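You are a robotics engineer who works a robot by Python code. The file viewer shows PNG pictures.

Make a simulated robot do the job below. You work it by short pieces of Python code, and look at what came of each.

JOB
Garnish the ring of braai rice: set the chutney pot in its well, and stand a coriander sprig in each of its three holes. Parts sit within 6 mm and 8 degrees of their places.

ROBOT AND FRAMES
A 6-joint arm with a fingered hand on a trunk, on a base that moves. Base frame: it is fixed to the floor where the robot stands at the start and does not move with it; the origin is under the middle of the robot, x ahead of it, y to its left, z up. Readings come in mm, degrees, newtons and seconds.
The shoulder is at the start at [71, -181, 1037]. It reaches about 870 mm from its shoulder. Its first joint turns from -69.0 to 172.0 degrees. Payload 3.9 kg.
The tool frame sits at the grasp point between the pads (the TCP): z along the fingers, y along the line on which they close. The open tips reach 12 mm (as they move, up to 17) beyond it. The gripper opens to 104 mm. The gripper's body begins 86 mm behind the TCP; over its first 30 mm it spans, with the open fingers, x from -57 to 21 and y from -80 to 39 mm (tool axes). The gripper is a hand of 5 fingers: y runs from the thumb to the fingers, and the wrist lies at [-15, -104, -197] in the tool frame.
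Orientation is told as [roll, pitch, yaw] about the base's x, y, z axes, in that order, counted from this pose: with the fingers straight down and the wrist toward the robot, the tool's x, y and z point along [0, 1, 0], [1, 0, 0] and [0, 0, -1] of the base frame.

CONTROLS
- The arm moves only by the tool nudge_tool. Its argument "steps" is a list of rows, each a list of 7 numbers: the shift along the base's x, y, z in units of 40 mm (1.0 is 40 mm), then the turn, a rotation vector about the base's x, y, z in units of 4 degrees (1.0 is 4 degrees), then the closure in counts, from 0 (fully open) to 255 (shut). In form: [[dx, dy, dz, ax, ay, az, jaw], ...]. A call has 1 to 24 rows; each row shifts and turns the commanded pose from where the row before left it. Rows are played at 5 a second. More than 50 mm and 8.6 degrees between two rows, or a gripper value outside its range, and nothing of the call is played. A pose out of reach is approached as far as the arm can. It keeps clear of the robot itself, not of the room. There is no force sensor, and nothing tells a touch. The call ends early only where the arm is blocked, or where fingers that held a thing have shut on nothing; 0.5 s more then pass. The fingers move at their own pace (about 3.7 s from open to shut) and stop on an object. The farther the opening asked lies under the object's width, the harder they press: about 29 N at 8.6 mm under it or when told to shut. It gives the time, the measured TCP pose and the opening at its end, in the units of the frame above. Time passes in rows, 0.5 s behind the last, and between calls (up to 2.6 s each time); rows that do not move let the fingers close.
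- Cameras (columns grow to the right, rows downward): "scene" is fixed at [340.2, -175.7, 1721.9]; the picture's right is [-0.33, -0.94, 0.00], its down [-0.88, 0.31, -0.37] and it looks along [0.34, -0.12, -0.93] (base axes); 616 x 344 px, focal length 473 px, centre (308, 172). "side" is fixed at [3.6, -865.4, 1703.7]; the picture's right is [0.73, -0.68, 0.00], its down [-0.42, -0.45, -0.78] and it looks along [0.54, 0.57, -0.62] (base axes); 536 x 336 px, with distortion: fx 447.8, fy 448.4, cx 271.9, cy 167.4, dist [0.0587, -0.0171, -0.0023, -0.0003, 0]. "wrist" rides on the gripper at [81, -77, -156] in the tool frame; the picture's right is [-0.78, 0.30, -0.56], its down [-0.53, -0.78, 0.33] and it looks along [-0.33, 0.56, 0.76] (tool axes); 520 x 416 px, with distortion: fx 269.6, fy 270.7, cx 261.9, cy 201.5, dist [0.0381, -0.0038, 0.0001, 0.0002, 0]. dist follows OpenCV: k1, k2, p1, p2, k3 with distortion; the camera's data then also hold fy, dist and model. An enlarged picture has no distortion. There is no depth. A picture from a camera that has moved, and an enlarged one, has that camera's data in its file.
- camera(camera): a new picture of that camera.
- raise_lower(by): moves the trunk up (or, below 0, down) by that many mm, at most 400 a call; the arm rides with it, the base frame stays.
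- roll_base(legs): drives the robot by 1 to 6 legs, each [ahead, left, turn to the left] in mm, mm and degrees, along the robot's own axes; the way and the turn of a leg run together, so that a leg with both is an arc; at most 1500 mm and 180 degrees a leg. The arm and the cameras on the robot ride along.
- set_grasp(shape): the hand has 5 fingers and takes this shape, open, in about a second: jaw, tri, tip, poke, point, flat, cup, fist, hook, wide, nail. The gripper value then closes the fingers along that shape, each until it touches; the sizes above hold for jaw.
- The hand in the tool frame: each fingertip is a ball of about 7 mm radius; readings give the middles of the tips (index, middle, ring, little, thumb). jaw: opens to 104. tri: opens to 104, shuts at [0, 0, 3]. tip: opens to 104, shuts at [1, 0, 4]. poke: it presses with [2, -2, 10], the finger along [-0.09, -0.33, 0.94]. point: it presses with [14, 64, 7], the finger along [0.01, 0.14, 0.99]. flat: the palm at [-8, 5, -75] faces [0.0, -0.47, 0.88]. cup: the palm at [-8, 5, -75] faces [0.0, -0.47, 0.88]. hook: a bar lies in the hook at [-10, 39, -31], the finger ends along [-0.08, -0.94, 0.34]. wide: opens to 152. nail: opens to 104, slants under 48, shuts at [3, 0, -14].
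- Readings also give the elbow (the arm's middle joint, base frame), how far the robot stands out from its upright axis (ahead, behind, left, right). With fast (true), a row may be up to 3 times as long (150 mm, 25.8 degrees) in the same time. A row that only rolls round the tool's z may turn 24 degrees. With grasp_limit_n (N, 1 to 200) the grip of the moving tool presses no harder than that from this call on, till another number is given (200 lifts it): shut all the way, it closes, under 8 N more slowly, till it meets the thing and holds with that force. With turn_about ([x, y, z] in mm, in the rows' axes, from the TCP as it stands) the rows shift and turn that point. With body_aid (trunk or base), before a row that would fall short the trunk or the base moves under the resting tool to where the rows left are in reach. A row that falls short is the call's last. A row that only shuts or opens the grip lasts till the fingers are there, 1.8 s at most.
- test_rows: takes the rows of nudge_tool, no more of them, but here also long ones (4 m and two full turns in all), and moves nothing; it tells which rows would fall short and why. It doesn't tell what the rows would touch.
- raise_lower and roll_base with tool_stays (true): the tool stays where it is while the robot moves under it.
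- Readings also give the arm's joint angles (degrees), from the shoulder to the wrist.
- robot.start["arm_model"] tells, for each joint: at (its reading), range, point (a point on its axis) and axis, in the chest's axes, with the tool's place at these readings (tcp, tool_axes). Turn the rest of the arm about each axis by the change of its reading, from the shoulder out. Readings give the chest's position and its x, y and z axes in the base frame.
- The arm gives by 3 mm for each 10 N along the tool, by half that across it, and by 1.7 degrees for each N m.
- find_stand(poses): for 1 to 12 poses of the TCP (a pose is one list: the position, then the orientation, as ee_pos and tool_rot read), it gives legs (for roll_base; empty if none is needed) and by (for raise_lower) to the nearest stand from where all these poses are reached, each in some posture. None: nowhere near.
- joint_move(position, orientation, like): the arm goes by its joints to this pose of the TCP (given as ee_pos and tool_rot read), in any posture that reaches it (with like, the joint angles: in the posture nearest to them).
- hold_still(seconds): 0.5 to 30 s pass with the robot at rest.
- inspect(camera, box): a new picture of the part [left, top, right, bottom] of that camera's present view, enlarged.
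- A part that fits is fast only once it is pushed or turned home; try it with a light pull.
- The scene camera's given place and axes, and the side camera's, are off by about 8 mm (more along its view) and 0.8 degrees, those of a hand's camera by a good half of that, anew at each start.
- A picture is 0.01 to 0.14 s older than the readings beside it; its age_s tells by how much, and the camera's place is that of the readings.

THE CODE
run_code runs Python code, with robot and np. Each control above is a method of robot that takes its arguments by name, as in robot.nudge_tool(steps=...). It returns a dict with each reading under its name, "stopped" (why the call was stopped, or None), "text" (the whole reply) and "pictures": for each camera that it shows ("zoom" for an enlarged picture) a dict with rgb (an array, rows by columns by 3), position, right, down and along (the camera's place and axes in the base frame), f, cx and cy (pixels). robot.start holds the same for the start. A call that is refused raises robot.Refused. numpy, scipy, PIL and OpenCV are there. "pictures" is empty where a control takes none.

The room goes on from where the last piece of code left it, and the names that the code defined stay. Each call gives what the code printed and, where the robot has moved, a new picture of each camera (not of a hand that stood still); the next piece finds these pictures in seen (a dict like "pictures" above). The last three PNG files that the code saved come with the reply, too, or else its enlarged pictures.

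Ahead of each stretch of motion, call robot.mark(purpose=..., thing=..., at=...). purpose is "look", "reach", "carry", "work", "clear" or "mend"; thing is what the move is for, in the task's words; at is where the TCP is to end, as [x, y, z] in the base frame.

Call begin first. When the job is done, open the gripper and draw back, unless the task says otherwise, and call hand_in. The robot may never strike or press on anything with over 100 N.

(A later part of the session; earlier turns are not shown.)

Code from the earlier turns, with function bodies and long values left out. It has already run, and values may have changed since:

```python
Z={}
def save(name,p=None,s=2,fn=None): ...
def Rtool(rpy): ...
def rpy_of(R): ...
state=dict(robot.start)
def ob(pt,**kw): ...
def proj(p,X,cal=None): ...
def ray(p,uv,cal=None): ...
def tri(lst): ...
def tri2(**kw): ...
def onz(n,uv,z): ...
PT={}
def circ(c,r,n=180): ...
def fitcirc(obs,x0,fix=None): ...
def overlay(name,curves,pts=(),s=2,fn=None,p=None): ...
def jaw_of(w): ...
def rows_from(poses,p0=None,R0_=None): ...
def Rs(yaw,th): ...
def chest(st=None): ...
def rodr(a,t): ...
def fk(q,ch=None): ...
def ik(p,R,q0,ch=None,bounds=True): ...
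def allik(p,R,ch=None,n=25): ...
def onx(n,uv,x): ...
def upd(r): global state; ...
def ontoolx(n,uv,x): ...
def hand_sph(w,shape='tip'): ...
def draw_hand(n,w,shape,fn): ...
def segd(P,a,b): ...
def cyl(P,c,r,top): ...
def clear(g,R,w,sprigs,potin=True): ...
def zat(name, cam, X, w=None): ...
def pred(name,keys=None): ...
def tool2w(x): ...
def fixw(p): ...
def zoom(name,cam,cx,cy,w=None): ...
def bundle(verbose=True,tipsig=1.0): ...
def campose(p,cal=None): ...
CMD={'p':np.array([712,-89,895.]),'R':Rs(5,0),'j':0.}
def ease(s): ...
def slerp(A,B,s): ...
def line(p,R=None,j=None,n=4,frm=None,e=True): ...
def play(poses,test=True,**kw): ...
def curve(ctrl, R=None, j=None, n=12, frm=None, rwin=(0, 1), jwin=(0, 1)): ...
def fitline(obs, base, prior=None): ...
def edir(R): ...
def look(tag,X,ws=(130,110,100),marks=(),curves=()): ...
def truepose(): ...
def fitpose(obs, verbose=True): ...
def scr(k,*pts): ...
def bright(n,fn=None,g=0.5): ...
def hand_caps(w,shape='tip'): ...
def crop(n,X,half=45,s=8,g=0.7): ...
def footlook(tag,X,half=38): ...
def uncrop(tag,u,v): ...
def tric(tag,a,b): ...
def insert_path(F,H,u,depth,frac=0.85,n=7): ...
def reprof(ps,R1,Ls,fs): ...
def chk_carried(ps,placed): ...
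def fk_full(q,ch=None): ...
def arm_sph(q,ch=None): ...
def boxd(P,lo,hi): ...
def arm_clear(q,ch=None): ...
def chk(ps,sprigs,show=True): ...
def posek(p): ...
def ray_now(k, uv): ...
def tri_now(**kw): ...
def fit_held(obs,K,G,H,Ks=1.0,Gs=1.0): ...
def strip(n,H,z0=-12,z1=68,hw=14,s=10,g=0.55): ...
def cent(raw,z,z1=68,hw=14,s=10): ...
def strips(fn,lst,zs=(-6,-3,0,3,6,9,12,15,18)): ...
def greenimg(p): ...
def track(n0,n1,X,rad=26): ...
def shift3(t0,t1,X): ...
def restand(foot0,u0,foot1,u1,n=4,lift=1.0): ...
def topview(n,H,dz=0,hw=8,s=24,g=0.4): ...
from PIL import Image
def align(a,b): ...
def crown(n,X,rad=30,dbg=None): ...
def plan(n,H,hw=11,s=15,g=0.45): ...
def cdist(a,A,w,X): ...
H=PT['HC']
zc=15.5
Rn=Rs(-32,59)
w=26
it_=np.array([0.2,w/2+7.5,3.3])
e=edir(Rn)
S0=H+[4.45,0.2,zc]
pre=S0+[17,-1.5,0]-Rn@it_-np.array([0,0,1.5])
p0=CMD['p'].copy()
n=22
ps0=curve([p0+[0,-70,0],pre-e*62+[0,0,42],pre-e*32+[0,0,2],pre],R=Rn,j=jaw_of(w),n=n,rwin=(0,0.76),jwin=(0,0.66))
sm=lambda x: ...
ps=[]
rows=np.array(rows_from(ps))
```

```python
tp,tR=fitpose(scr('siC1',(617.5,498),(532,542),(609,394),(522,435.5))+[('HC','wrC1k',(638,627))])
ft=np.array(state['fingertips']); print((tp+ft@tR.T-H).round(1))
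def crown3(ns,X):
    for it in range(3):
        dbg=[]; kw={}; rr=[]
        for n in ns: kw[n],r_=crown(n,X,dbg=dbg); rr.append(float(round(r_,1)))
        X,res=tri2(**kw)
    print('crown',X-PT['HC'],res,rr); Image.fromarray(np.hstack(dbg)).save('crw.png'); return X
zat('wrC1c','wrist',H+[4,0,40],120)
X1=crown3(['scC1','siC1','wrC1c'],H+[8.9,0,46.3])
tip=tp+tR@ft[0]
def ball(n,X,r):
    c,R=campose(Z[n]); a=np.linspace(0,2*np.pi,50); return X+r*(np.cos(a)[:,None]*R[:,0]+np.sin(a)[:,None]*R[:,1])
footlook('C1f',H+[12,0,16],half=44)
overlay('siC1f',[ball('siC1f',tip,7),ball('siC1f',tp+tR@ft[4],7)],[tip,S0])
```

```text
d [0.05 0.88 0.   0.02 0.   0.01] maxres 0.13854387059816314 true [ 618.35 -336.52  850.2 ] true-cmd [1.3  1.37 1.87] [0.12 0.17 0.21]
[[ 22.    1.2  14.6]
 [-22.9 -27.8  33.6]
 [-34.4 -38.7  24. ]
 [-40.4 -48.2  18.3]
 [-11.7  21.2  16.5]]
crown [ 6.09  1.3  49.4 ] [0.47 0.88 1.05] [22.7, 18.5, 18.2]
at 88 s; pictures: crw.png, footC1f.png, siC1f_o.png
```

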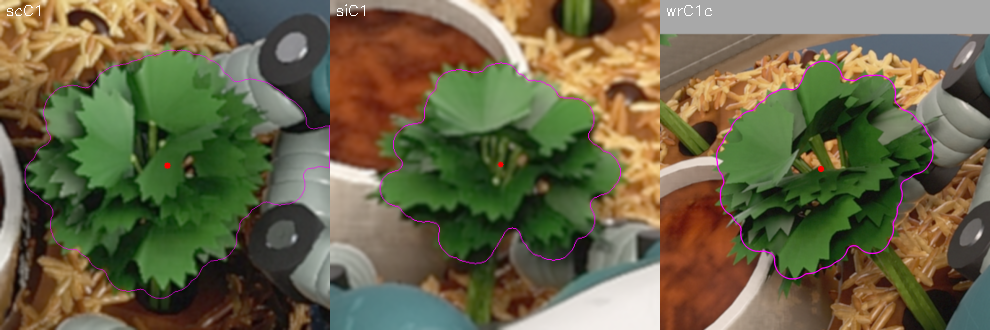

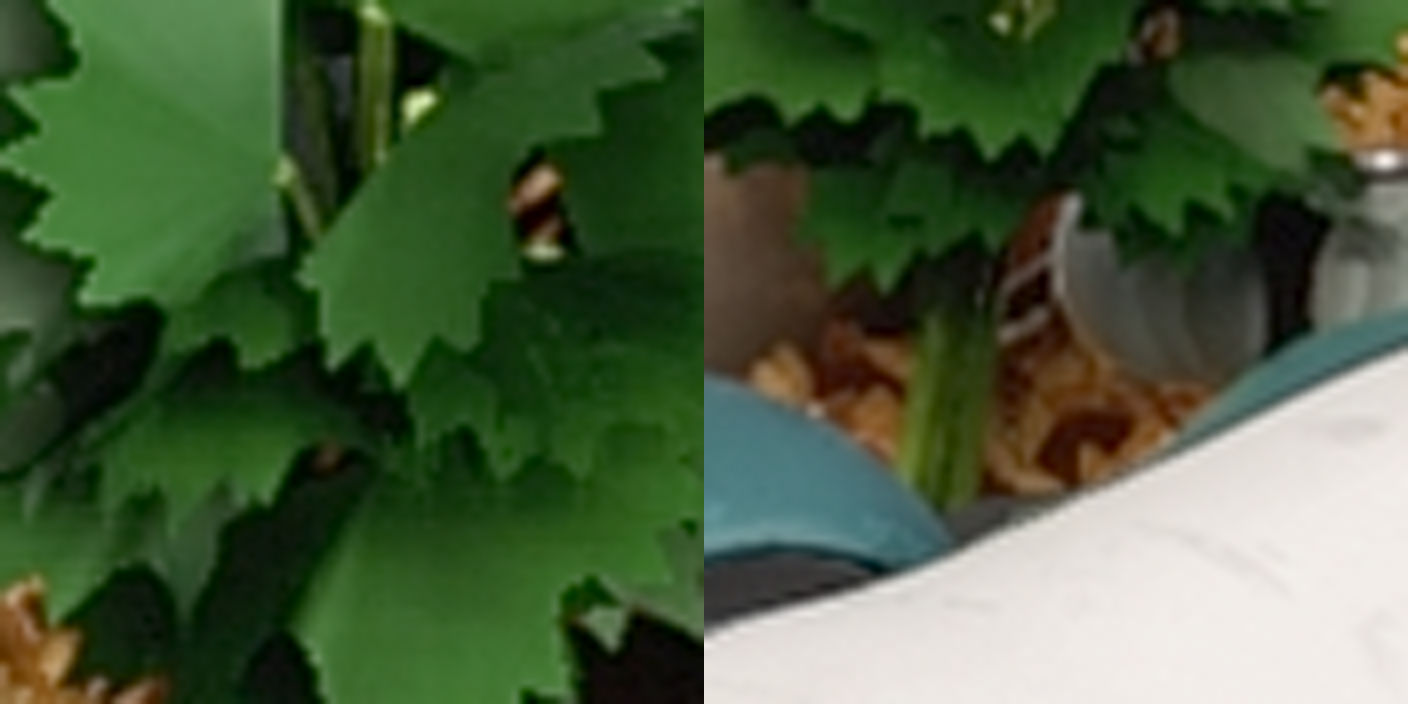

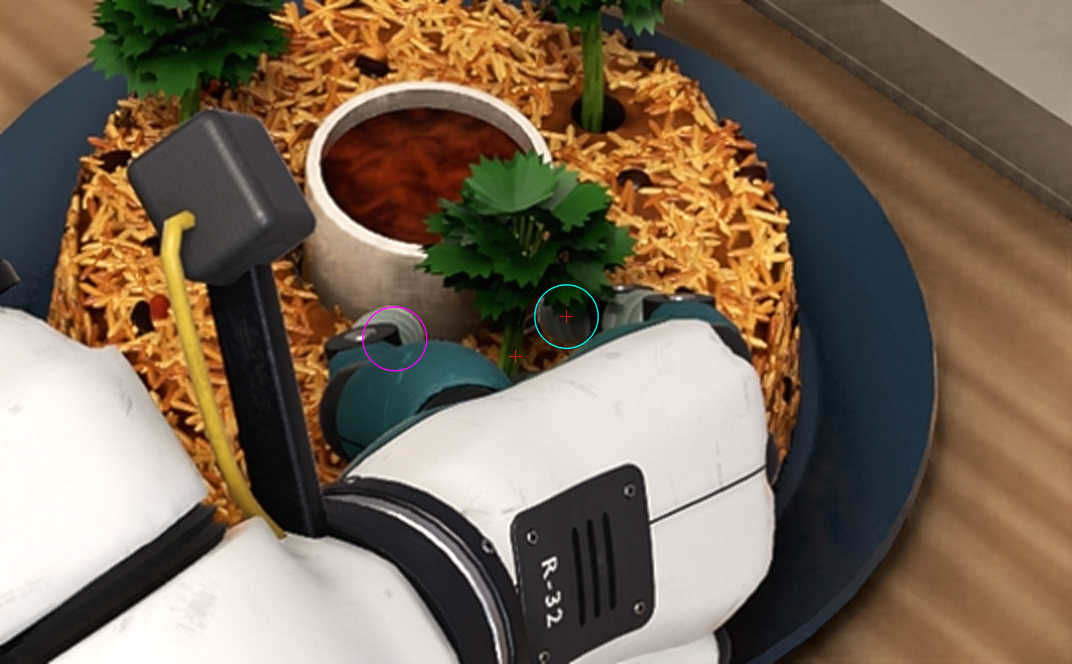

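```python
X0=H+[8.9,0,46.3]
Y=shift3('EHC','C1',X0); Y=shift3('EHC','C1f',X0)
def pair(ns,X,fn,half=75,s=3):
    Image.fromarray(np.hstack([crop(n,X,half,s)[0] for n in ns])).save(fn+'.png')
pair(['scEHC','scC1f'],X0,'p1',80,4); pair(['siEHC','siC1f'],X0,'p2',64,5)
strips('stC1',[('wrC1k','HC'),('siC1f','HC'),('siEHC','HC')],zs=(-3,0,3,6,9,12,15,18,21))
```

```text
sc 0.89 -13.2
si 0.591 -5.3
shift [-1.24  3.09  0.7 ] [0.3 0.3]
sc 0.918 -14.2
si 0.775 -9.3
shift [-0.66  2.96  0.61] [0.08 0.08]
wrC1k HC t [ 0.26 -0.96] [(-3, -0.45, 4.5), (0, -0.4, 4.6), (3, -0.35, 4.7), (6, -0.2, 4.6), (9, -0.2, 4.2), (12, -0.2, 4.0), (15, -0.1, 4.0), (18, -0.15, 3.7), (21, -0.15, 3.5)]
siC1f HC t [ 0.65 -0.76] [(-3,), (0,), (3,), (6,), (9,), (12,), (15, 1.7, 3.6), (18, 1.5, 4.0), (21, 1.7, 4.0)]
siEHC HC t [ 0.65 -0.76] [(-3, 0.85, 4.9), (0, 1.0, 5.6), (3, 1.25, 5.7), (6, 1.35, 4.9), (9, 1.8, 4.6), (12, 2.15, 4.5), (15, 2.55, 4.7), (18, 2.85, 4.5), (21, 3.15, 4.3)]
at 88 s; pictures: p1.png, p2.png, stC1.png
```

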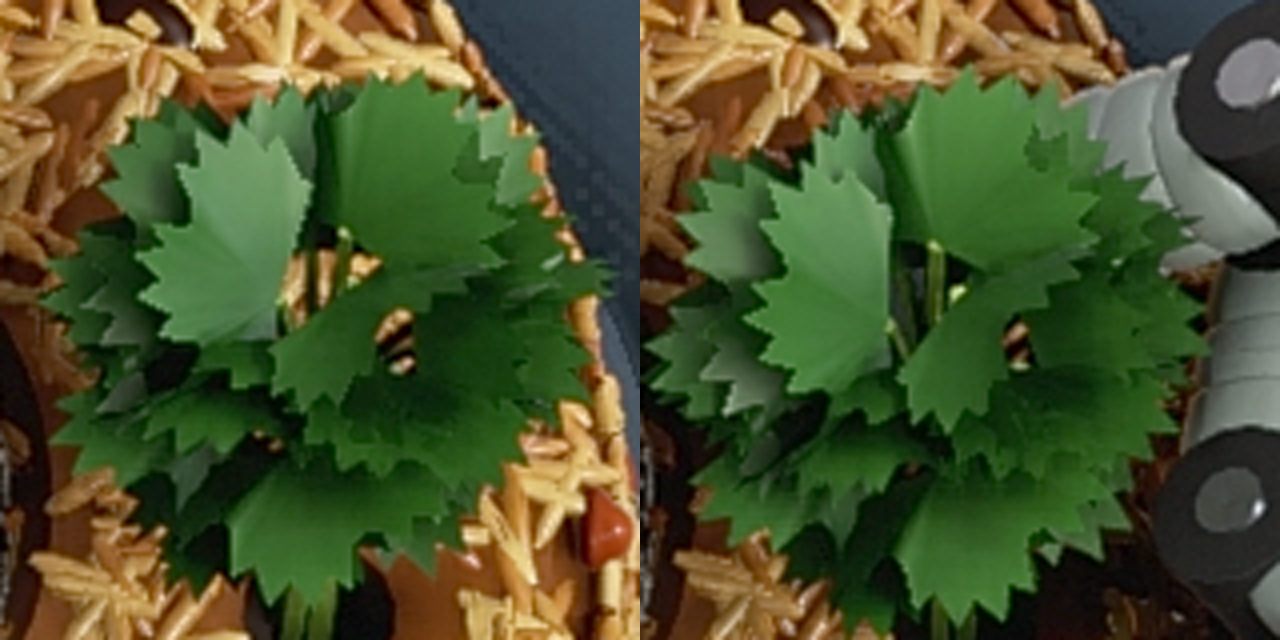

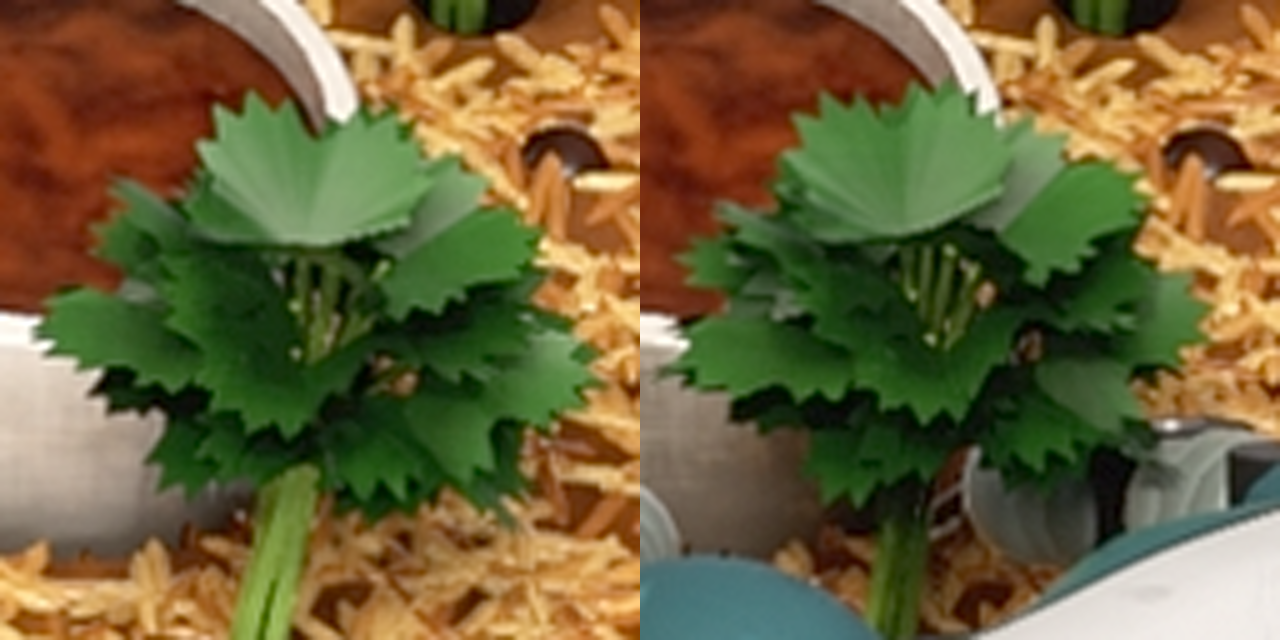

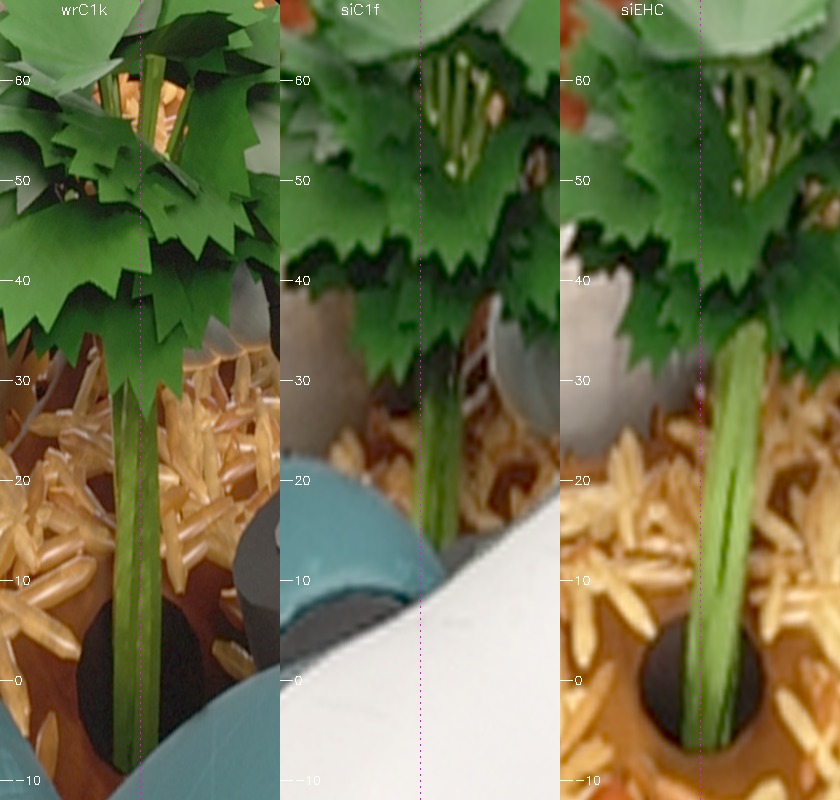

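```python
it_=ft[0].copy(); off=tp-CMD['p']; tip0=tp+tR@it_-H; print(tip0)
tip1=np.array([7.4,1.0,12.6]); n=8; ps=[]
for i in range(1,n+1):
    s=ease(i/n); a=sm(i/5.); R=Rs(-32+3*a,59+9*a); t=tip0+(tip1-tip0)*np.array([s,s,a]); ps.append((H+t-R@it_-off,R,CMD['j']))
chk(ps,['HA','HB'])
C=(PT['HA']+PT['HB']+PT['HC'])/3
for p,R,j in ps:
    S=hand_sph(24.7); P=p+off+S[:,:3]@R.T; d=cyl(P,C,86,C[2]+1)-S[:,3]; far=S[:,2]<-25; i=np.where(far)[0][d[far].argmin()]
    print(np.round(p+off+R@it_-H,1),'crown',cdist(p+off,R,24.7,H+[8.2,3,46.6])[0],'curled fingers to ring',round(d[i],1),S[i].round(),'lowest',round((P[:,2]-S[:,3]).min()))
print('now',cdist(tp,tR,24.7,H+[8.2,3,46.6]))
caps=hand_caps(24.7)[:15]
overlay('scC1',[np.array([tp+tR@a,tp+tR@b]) for a,b,r in caps]+[C+np.c_[86*np.cos(np.linspace(0,6.3,90)),86*np.sin(np.linspace(0,6.3,90)),np.full(90,z)] for z in (-15,)])
print(robot.test_rows(steps=rows_from(ps))['text'])
```

```text
[21.99  1.16 14.6 ]
[ 616. -338.  848.] 26 [244, 173, 56, 157, 3, 15, 301, 157, 318] [ 19.  47.  79.  84. -39.  28.] 0.0
[ 615. -338.  847.] 26 [245, 175, 57, 158, 3, 15, 303, 155, 323] [ 20.  48.  77.  90. -39.  24.] 0.0
[ 612. -339.  847.] 26 [247, 177, 58, 160, 2, 16, 306, 151, 326] [ 20.  48.  74.  97. -39.  19.] 0.0
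[ 609. -339.  846.] 26 [250, 179, 60, 162, 2, 17, 308, 148, 327] [ 20.  49.  72. 103. -40.  14.] 0.0
[ 607. -339.  846.] 26 [253, 182, 61, 165, 1, 17, 310, 147, 329] [ 20.  49.  71. 106. -40.  12.] 0.0
[ 604. -339.  846.] 26 [255, 184, 61, 167, 1, 18, 312, 147, 332] [ 19.  49.  72. 107. -40.  12.] 0.0
[ 603. -339.  846.] 26 [257, 186, 62, 169, 1, 19, 313, 148, 334] [ 19.  50.  72. 107. -40.  12.] 0.0
[ 602. -339.  846.] 26 [257, 187, 62, 169, 1, 19, 314, 148, 335] [ 19.  50.  73. 107. -40.  12.] 0.0
min {'wall': 244, 'onion': 173, 'sprig': 56, 'rack': 157, 'ring': 1, 'pot': 15, 'Ltable': 301, 'table': 147, 'disp': 318}
[21.4  1.2 14.4] crown 25.1 curled fingers to ring 8.3 [-26.  -3. -40.   8.] lowest 825
[19.7  1.1 13.9] crown 25.2 curled fingers to ring 7.2 [-26.  -3. -40.   8.] lowest 822
[17.4  1.1 13.3] crown 25.2 curled fingers to ring 6.4 [-26.  -3. -40.   8.] lowest 818
[14.7  1.1 12.8] crown 25.2 curled fingers to ring 6.5 [-26.   5. -40.   8.] lowest 816
[12.   1.1 12.6] crown 24.9 curled fingers to ring 7.5 [-26.   5. -40.   8.] lowest 814
[ 9.7  1.  12.6] crown 24.5 curled fingers to ring 8.7 [-27.  22. -41.  10.] lowest 814
[ 8.   1.  12.6] crown 24.3 curled fingers to ring 9.3 [-27.  22. -41.  10.] lowest 814
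[ 7.4  1.  12.6] crown 24.2 curled fingers to ring 9.6 [-27.  22. -41.  10.] lowest 814
now (25.2, array([ 1.5, 29.8, -9.5,  8. ]))
every row is in reach
fingertips at the last pose, as now bent (base frame): [[622.0, -345.0, 846.0], [577.0, -378.0, 856.0], [567.0, -388.0, 845.0], [561.0, -397.0, 837.0], [586.0, -326.0, 846.0]]
at 88 s; pictures: scene, wrist, side, scC1_o.png
```

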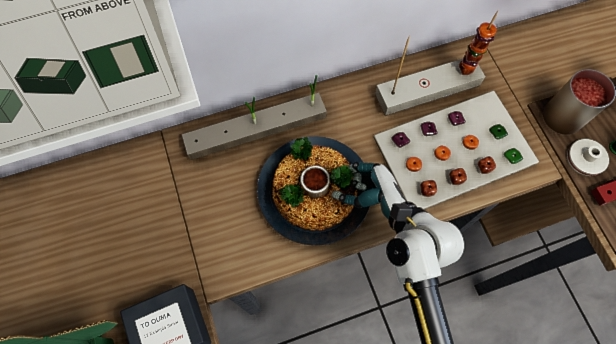

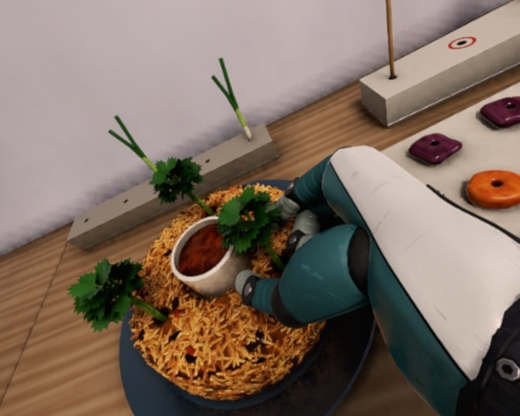

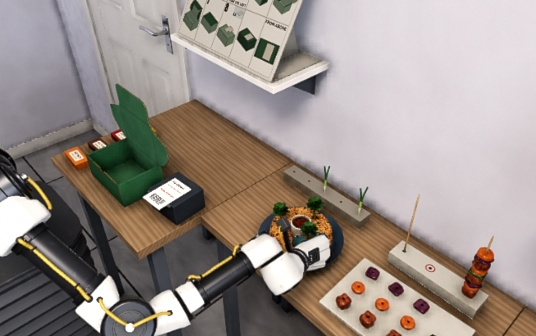

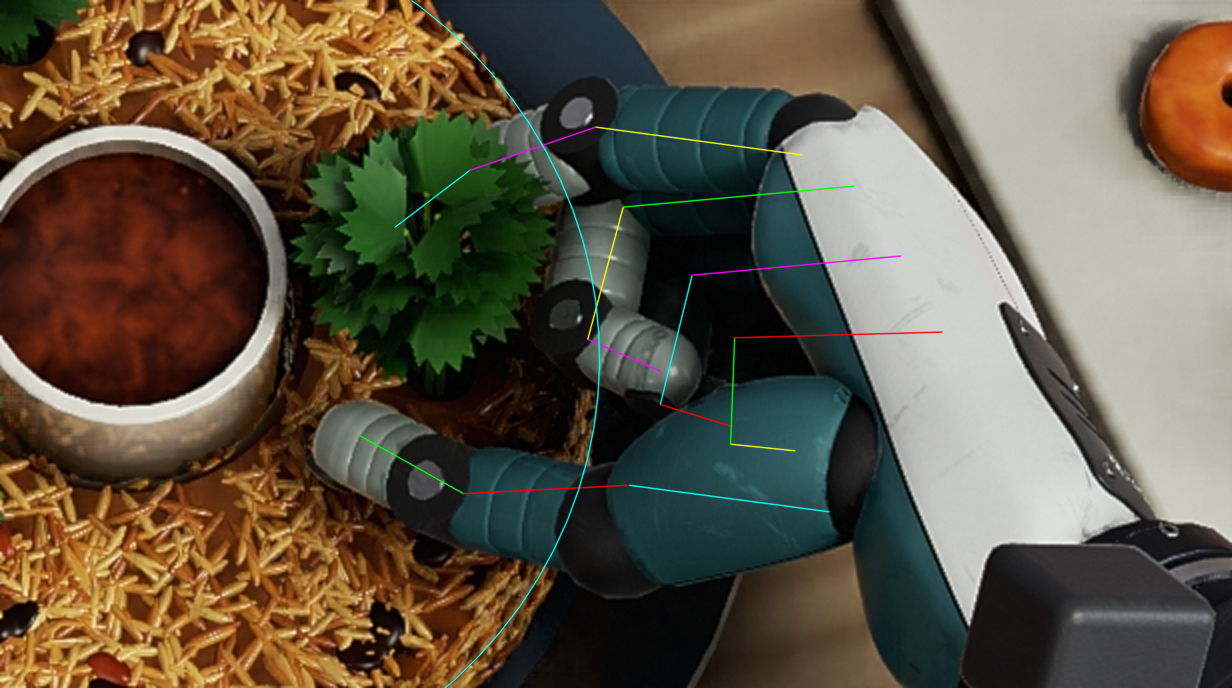

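```python
robot.mark(purpose='mend',thing='coriander sprig',at=[float(v) for v in ps[-1][0]])
r=play(ps)
look('C2',H+[-15,-25,30],ws=(130,110,100),marks=[PT['HC']])
zat('wrC2k','wrist',H+[0,0,28],125); bright('wrC2k',g=0.6)
zat('scC2f','scene',H+[0,0,30],103); zat('siC2f','side',H+[0,0,30],90)
```

```text
clock: 89.5
ee_pos: [603.1, -339.0, 846.0]
tool_rot: [67.9, -0.2, -29.0]
opening: 24.8
shape: tip
fingertips: [[-0.6, 19.3, 4.3], [-9.2, -3.7, -46.8], [-25.4, -7.7, -55.0], [-36.0, -7.8, -61.7], [0.5, -19.9, 2.8]]
joint angles: [17.9, 50.0, 0.0, 74.3, 106.1, -38.8, 13.6]
elbow: [130.3, -331.0, 968.5]
joints allow a turn about the tool's z of: [100.0, -40.0]
trunk travel left (down, up): [-276.0, 181.0]
robot x, y, heading: [20.5, 101.0, 0.2]
stands out: [613.0, 302.0, 284.0, 612.0]
chest position: [15.1, 98.0, 1171.1]
chest axes: [[0.9961, 0.0021, -0.0884], [-0.0018, 1.0, 0.0041], [0.0884, -0.0039, 0.9961]]
stopped None cmd [ 601.92 -339.28  845.71] [ 68.   0. -29.] err [1.18 0.28 0.29] [-0.18 -0.13 -0.  ]
wrC2 {'HC': (380.8, 628.1)}
scC2 {'HA': (18.2, 34.6), 'HC': (440.4, 368.2), 'h_s1': (1128.4, 479.8), 'h_s2': (1224.4, 622.0), 'h_s3': (1099.1, 428.5), 'h_s4': (1199.6, 573.7)}
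siC2 {'HA': (580.6, 58.2), 'HB': (216.4, 118.4), 'HC': (492.3, 327.5), 'Kb': (1040.4, 175.9), 'Knr': (1051.4, 101.3), 'R5': (1037.2, 9.1), 'h_s1': (602.7, 617.1), 'h_s3': (595.3, 519.6), 'h_s4': (514.6, 581.2)}
at 90 s; pictures: scene, wrist, side, scC2_o.png, siC2_o.png, wrC2k_b.png
```

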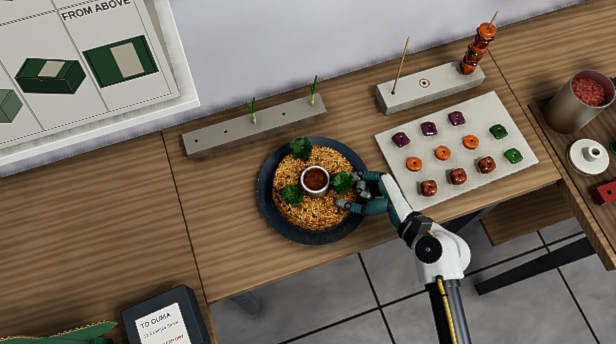

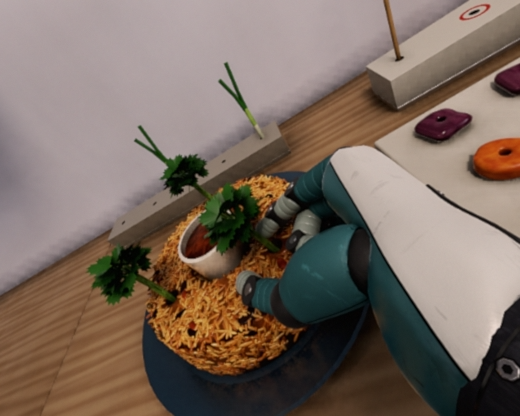

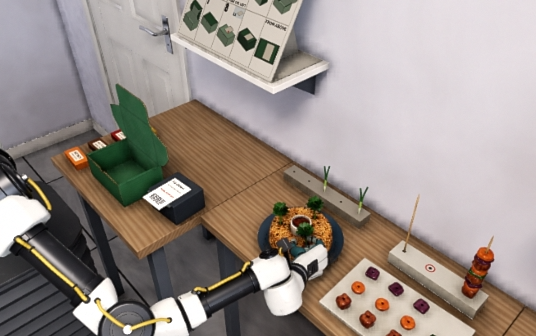

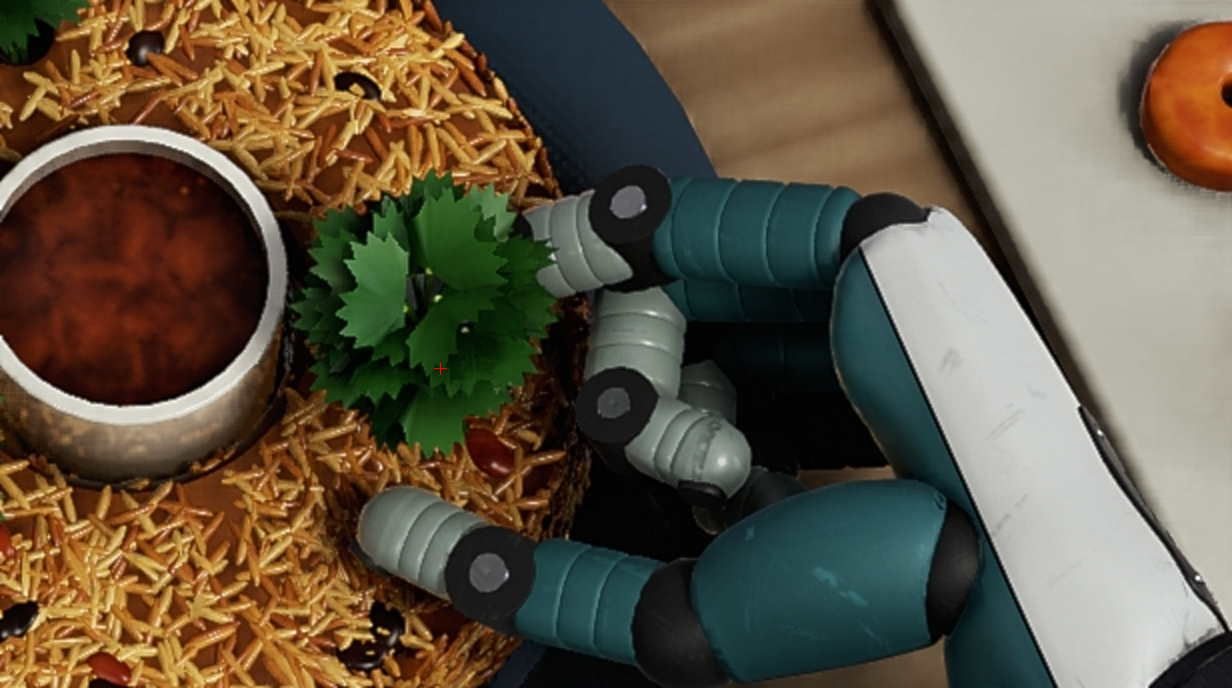

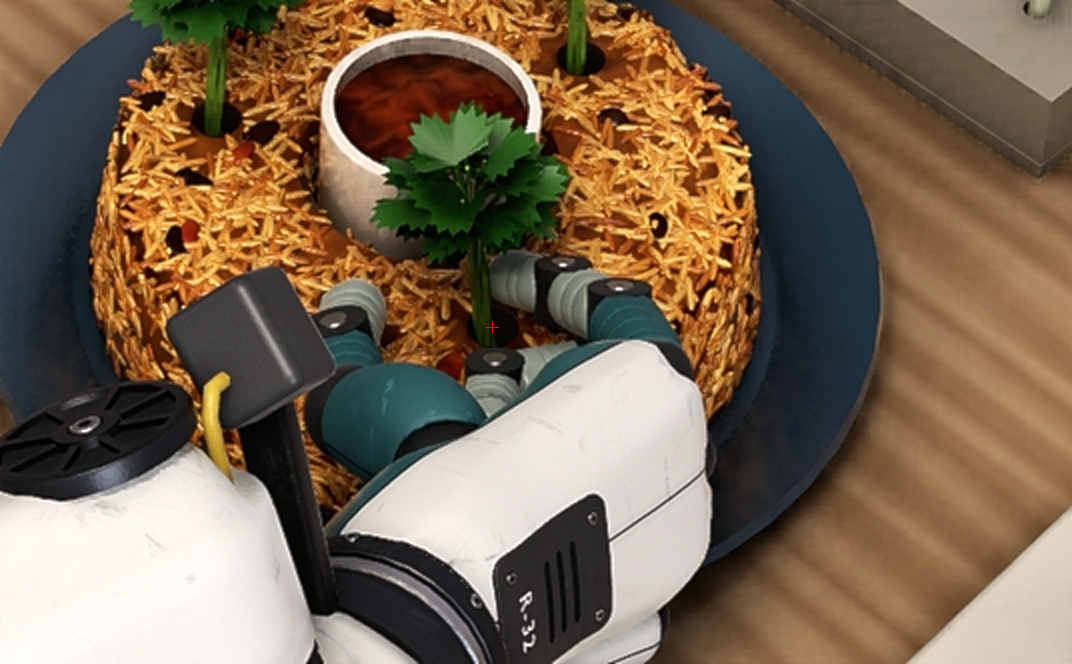

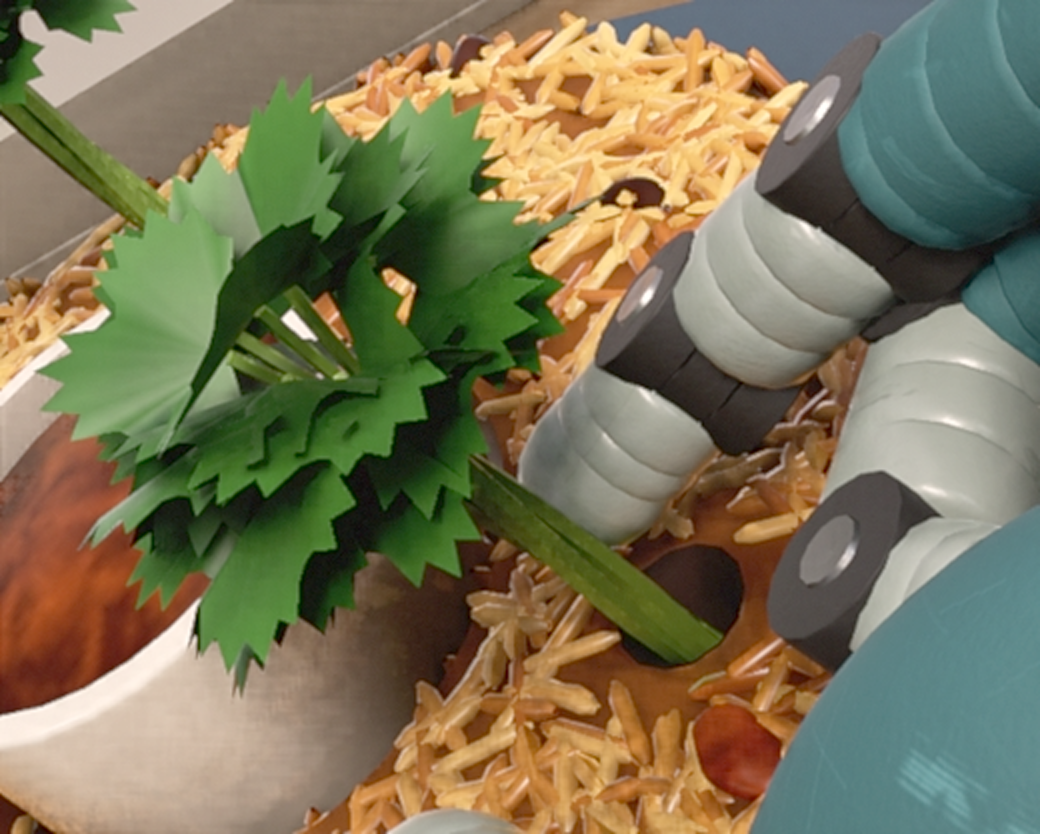

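```python
tp,tR=fitpose(scr('siC2',(599,615),None,(592,517.5),(512,579))+[('HC','wrC2k',(681,606))])
ft=np.array(state['fingertips']); print('tips',(tp+ft@tR.T-H).round(1)[[0,4]])
Y1=H+[8.24,2.96,46.6]
Y2=shift3('C1f','C2f',Y1); print('tracked',Y2-H)
try:
    Y2b=shift3('EHC','C2f',X0); print('tracked',Y2b-H)
except Exception as ex: print(ex)
X2=crown3(['scC2f','siC2f','wrC2k'],Y2)
strips('stC2',[('wrC2k','HC'),('siC2f','HC'),('siEHC','HC')],zs=(-6,-3,0,3,6,9,12,15,18,21))
```

```text
d [-0.12  0.97  0.14  0.05 -0.01  0.02] maxres 0.1552228771969587 true [ 602.98 -338.03  846.14] true-cmd [1.06 1.25 0.43] [-0.13 -0.14  0.02]
tips [[  7.2   0.9  11.2]
 [-27.6  19.   12.7]]
sc 0.889 2.4
si 0.789 -5.0
shift [-12.14   4.74  -0.22] [0.11 0.11]
tracked [-3.9   7.7  46.38]
sc 0.84 -11.5
si 0.952 -17.1
shift [-12.5    7.53  -0.19] [0.31 0.31]
tracked [-3.6   7.53 46.11]
crown [-3.23  7.47 46.37] [0.64 0.76 0.4 ] [21.4, 19.2, 18.6]
wrC2k HC t [ 0.38 -0.92] [(-6, -0.75, 3.7), (-3, -1.85, 4.7), (0, -2.3, 4.8), (3, -2.65, 4.7), (6, -2.85, 4.5), (9, -3.1, 4.4), (12, -2.8, 5.6), (15, -3.65, 4.3), (18, -4.1, 4.2), (21, -4.45, 3.9)]
siC2f HC t [ 0.65 -0.76] [(-6, -0.65, 3.9), (-3, -1.65, 4.7), (0, -2.45, 4.3), (3, -2.6, 4.6), (6, -2.65, 4.3), (9, -3.05, 4.5), (12, -3.15, 4.7), (15, -3.3, 4.6), (18, -3.55, 4.3), (21, -3.9, 4.0)]
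siEHC HC t [ 0.65 -0.76] [(-6, 0.5, 4.4), (-3, 0.85, 4.9), (0, 1.0, 5.6), (3, 1.25, 5.7), (6, 1.35, 4.9), (9, 1.8, 4.6), (12, 2.15, 4.5), (15, 2.55, 4.7), (18, 2.85, 4.5), (21, 3.15, 4.3)]
at 90 s; pictures: crw.png, stC2.png
```

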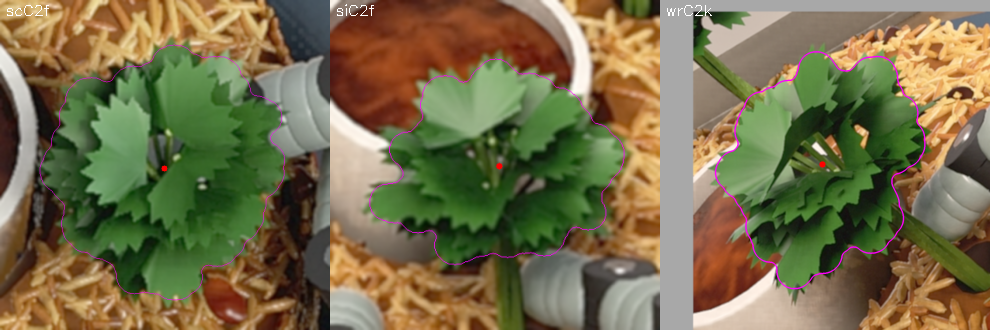

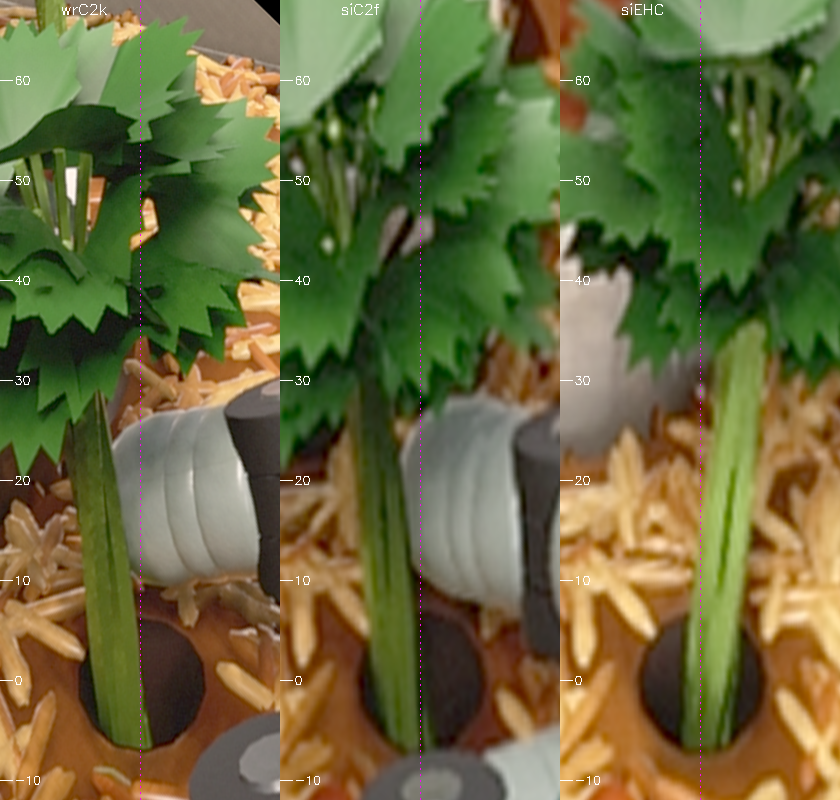

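```python
Rn=CMD['R'].copy(); e=edir(Rn); yv=Rn[:,1]; p0=CMD['p'].copy(); off=tp-p0
end=p0-e*90+yv*0+[0,0,80]
n=14
ps0=curve([p0+yv*8-e*2+[0,0,0.5],p0+yv*9-e*24+[0,0,1.5],p0+yv*7-e*58+[0,0,8],end],R=Rs(-32,56),j=0.,n=n,rwin=(0.35,1),jwin=(0.3,1))
ps=ps0
print(chk(ps,['HA','HB']))
for p,R,j in [(p0,Rn,CMD['j'])]+ps:
    ww=104*(1-j/255)-1.3; S=hand_sph(ww); P=p+off+S[:,:3]@R.T
    print(np.round(p-p0,1),round(ww),'crown',cdist(p+off,R,ww,H+[-3.6,7.5,46.3])[0],'stem',round((segd(P,H+[-1,1.9,0],H+[-2.7,5.5,30])-S[:,3]-2.5).min(),1))
print(robot.test_rows(steps=rows_from(ps))['text'])
```

```text
[ 603. -341.  846.] 26 [256, 185, 63, 168, 2, 20, 313, 148, 333] [ 19.  50.  72. 107. -40.  12.] 0.0
[ 605. -346.  846.] 26 [254, 184, 67, 166, 2, 24, 312, 148, 330] [ 21.  49.  70. 107. -41.  11.] 0.0
[ 603. -354.  847.] 26 [256, 186, 74, 168, 2, 33, 315, 149, 332] [ 21.  50.  68. 109. -42.   9.] 0.0
[ 598. -364.  848.] 26 [261, 193, 84, 173, 3, 43, 321, 152, 337] [ 21.  51.  67. 111. -43.   7.] 0.0
[ 592. -375.  850.] 26 [267, 201, 96, 180, 9, 56, 328, 157, 344] [ 21.  52.  65. 114. -44.   6.] 0.0
[ 585. -385.  855.] 36 [270, 206, 106, 184, 21, 69, 338, 166, 354] [ 20.  54.  65. 115. -44.   6.] 0.0
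[ 579. -393.  866.] 48 [274, 210, 113, 190, 36, 81, 352, 182, 370] [ 18.  57.  69. 114. -43.   9.] 0.0
[ 574. -399.  878.] 60 [274, 212, 119, 193, 51, 92, 367, 199, 383] [ 16.  60.  72. 113. -41.  12.] 0.0
[ 570. -405.  890.] 72 [274, 214, 126, 197, 65, 103, 381, 215, 391] [ 13.  63.  75. 112. -39.  16.] 0.0
[ 566. -409.  901.] 82 [274, 216, 132, 201, 78, 114, 389, 229, 397] [ 11.  66.  78. 111. -38.  19.] 0.0
[ 563. -413.  911.] 91 [273, 218, 138, 205, 90, 124, 395, 241, 402] [ 10.  69.  80. 111. -36.  21.] 0.0
[ 560. -416.  919.] 98 [273, 220, 143, 208, 99, 131, 399, 250, 405] [  8.  71.  82. 111. -35.  23.] 0.0
[ 559. -417.  924.] 102 [272, 221, 147, 211, 104, 136, 402, 256, 407] [  7.  72.  82. 111. -34.  24.] 0.0
[ 558. -418.  926.] 104 [272, 222, 148, 212, 106, 138, 403, 259, 408] [  7.  73.  83. 111. -34.  25.] 0.0
min {'wall': 254, 'onion': 184, 'sprig': 63, 'rack': 166, 'ring': 2, 'pot': 20, 'Ltable': 312, 'table': 148, 'disp': 330}
2
[0. 0. 0.] 25 crown 28.2 stem -0.8
[ 1.3 -1.5  0.1] 25 crown 28.8 stem 1.0
[ 3.3 -6.6  0.5] 25 crown 30.6 stem 5.3
[  1.4 -14.9   1. ] 25 crown 31.7 stem 10.3
[ -3.7 -24.5   1.9] 25 crown 36.0 stem 17.8
[-10.2 -35.4   3.8] 25 crown 43.2 stem 28.3
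[-17.1 -46.    8.9] 35 crown 52.9 stem 42.2
[-22.9 -53.8  19.8] 47 crown 60.2 stem 54.3
[-27.8 -60.   32. ] 59 crown 68.4 stem 65.3
[-32.2 -65.4  44.2] 70 crown 77.5 stem 76.6
[-36.  -69.9  55.5] 81 crown 86.9 stem 87.5
[-39.1 -73.6  65.4] 90 crown 95.5 stem 97.3
[-41.5 -76.3  73.1] 97 crown 102.7 stem 105.2
[-43.1 -78.1  78.2] 101 crown 107.4 stem 110.4
[-43.6 -78.7  80. ] 103 crown 109.2 stem 112.3
every row is in reach
fingertips at the last pose, as now bent (base frame): [[578.0, -425.0, 925.0], [532.0, -453.0, 946.0], [522.0, -464.0, 937.0], [514.0, -474.0, 932.0], [543.0, -404.0, 926.0]]
at 90 s; pictures: scene, wrist, side
```

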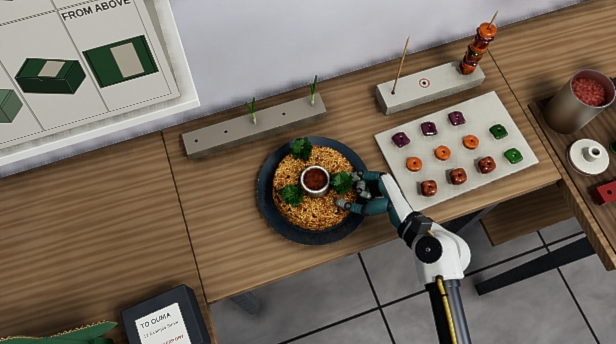

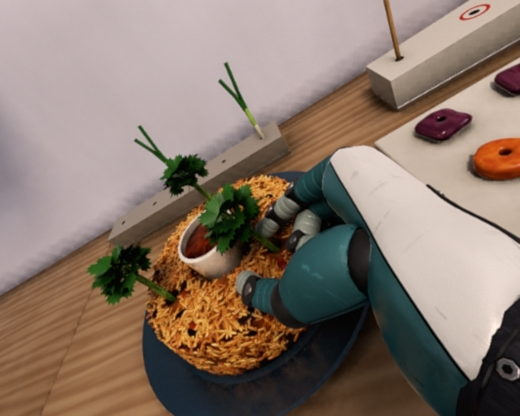

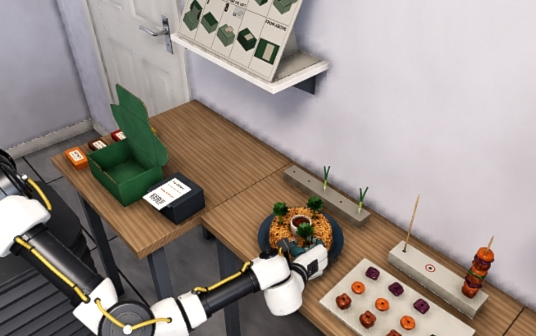

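```python
robot.mark(purpose='clear',thing='coriander sprig',at=[float(v) for v in end])
r=play(ps)
C=(PT['HA']+PT['HB']+PT['HC'])/3
zat('scF','scene',C+[0,0,20],190); zat('siF','side',C+[0,0,20],130); zat('wrF','wrist',C+[0,0,20],190)
for n in ('scF','siF','wrF'): overlay(n,[],[PT['HA'],PT['HB'],PT['HC']])
pred('siF')
```

```text
clock: 92.6
ee_pos: [561.2, -417.2, 928.0]
tool_rot: [56.1, 0.1, -31.7]
opening: 98.1
shape: tip
fingertips: [[0.3, 57.4, 1.5], [-9.2, -3.7, -46.8], [-25.4, -7.7, -55.0], [-36.0, -7.8, -61.7], [-0.7, -59.4, 2.4]]
joint angles: [6.9, 73.3, 0.0, 83.8, 109.6, -33.9, 26.1]
elbow: [84.0, -398.6, 1074.2]
joints allow a turn about the tool's z of: [100.0, -50.0]
trunk travel left (down, up): [-276.0, 181.0]
robot x, y, heading: [20.5, 101.0, 0.2]
stands out: [602.0, 302.0, 284.0, 666.0]
chest position: [14.0, 97.3, 1171.5]
chest axes: [[0.9961, 0.0022, -0.0881], [-0.0018, 1.0, 0.0044], [0.0881, -0.0043, 0.9961]]
stopped None cmd [ 558.29 -417.99  925.71] [ 56.   0. -32.] err [2.91 0.79 2.29] [0.14 0.03 0.3 ]
siF {'HA': (652.7, 291.0), 'HB': (369.7, 337.8), 'HC': (584.0, 500.3), 'Kb': (1009.9, 382.5), 'Knr': (1018.5, 324.5), 'O2a': (1023.0, 52.6), 'R3': (729.9, 74.3), 'R4': (864.4, 161.2), 'R5': (1007.4, 252.9), 'h_s3': (775.8, 616.7), 'h_s4': (701.7, 652.3)}
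at 93 s; pictures: scene, wrist, side, scF_o.png, siF_o.png, wrF_o.png
```

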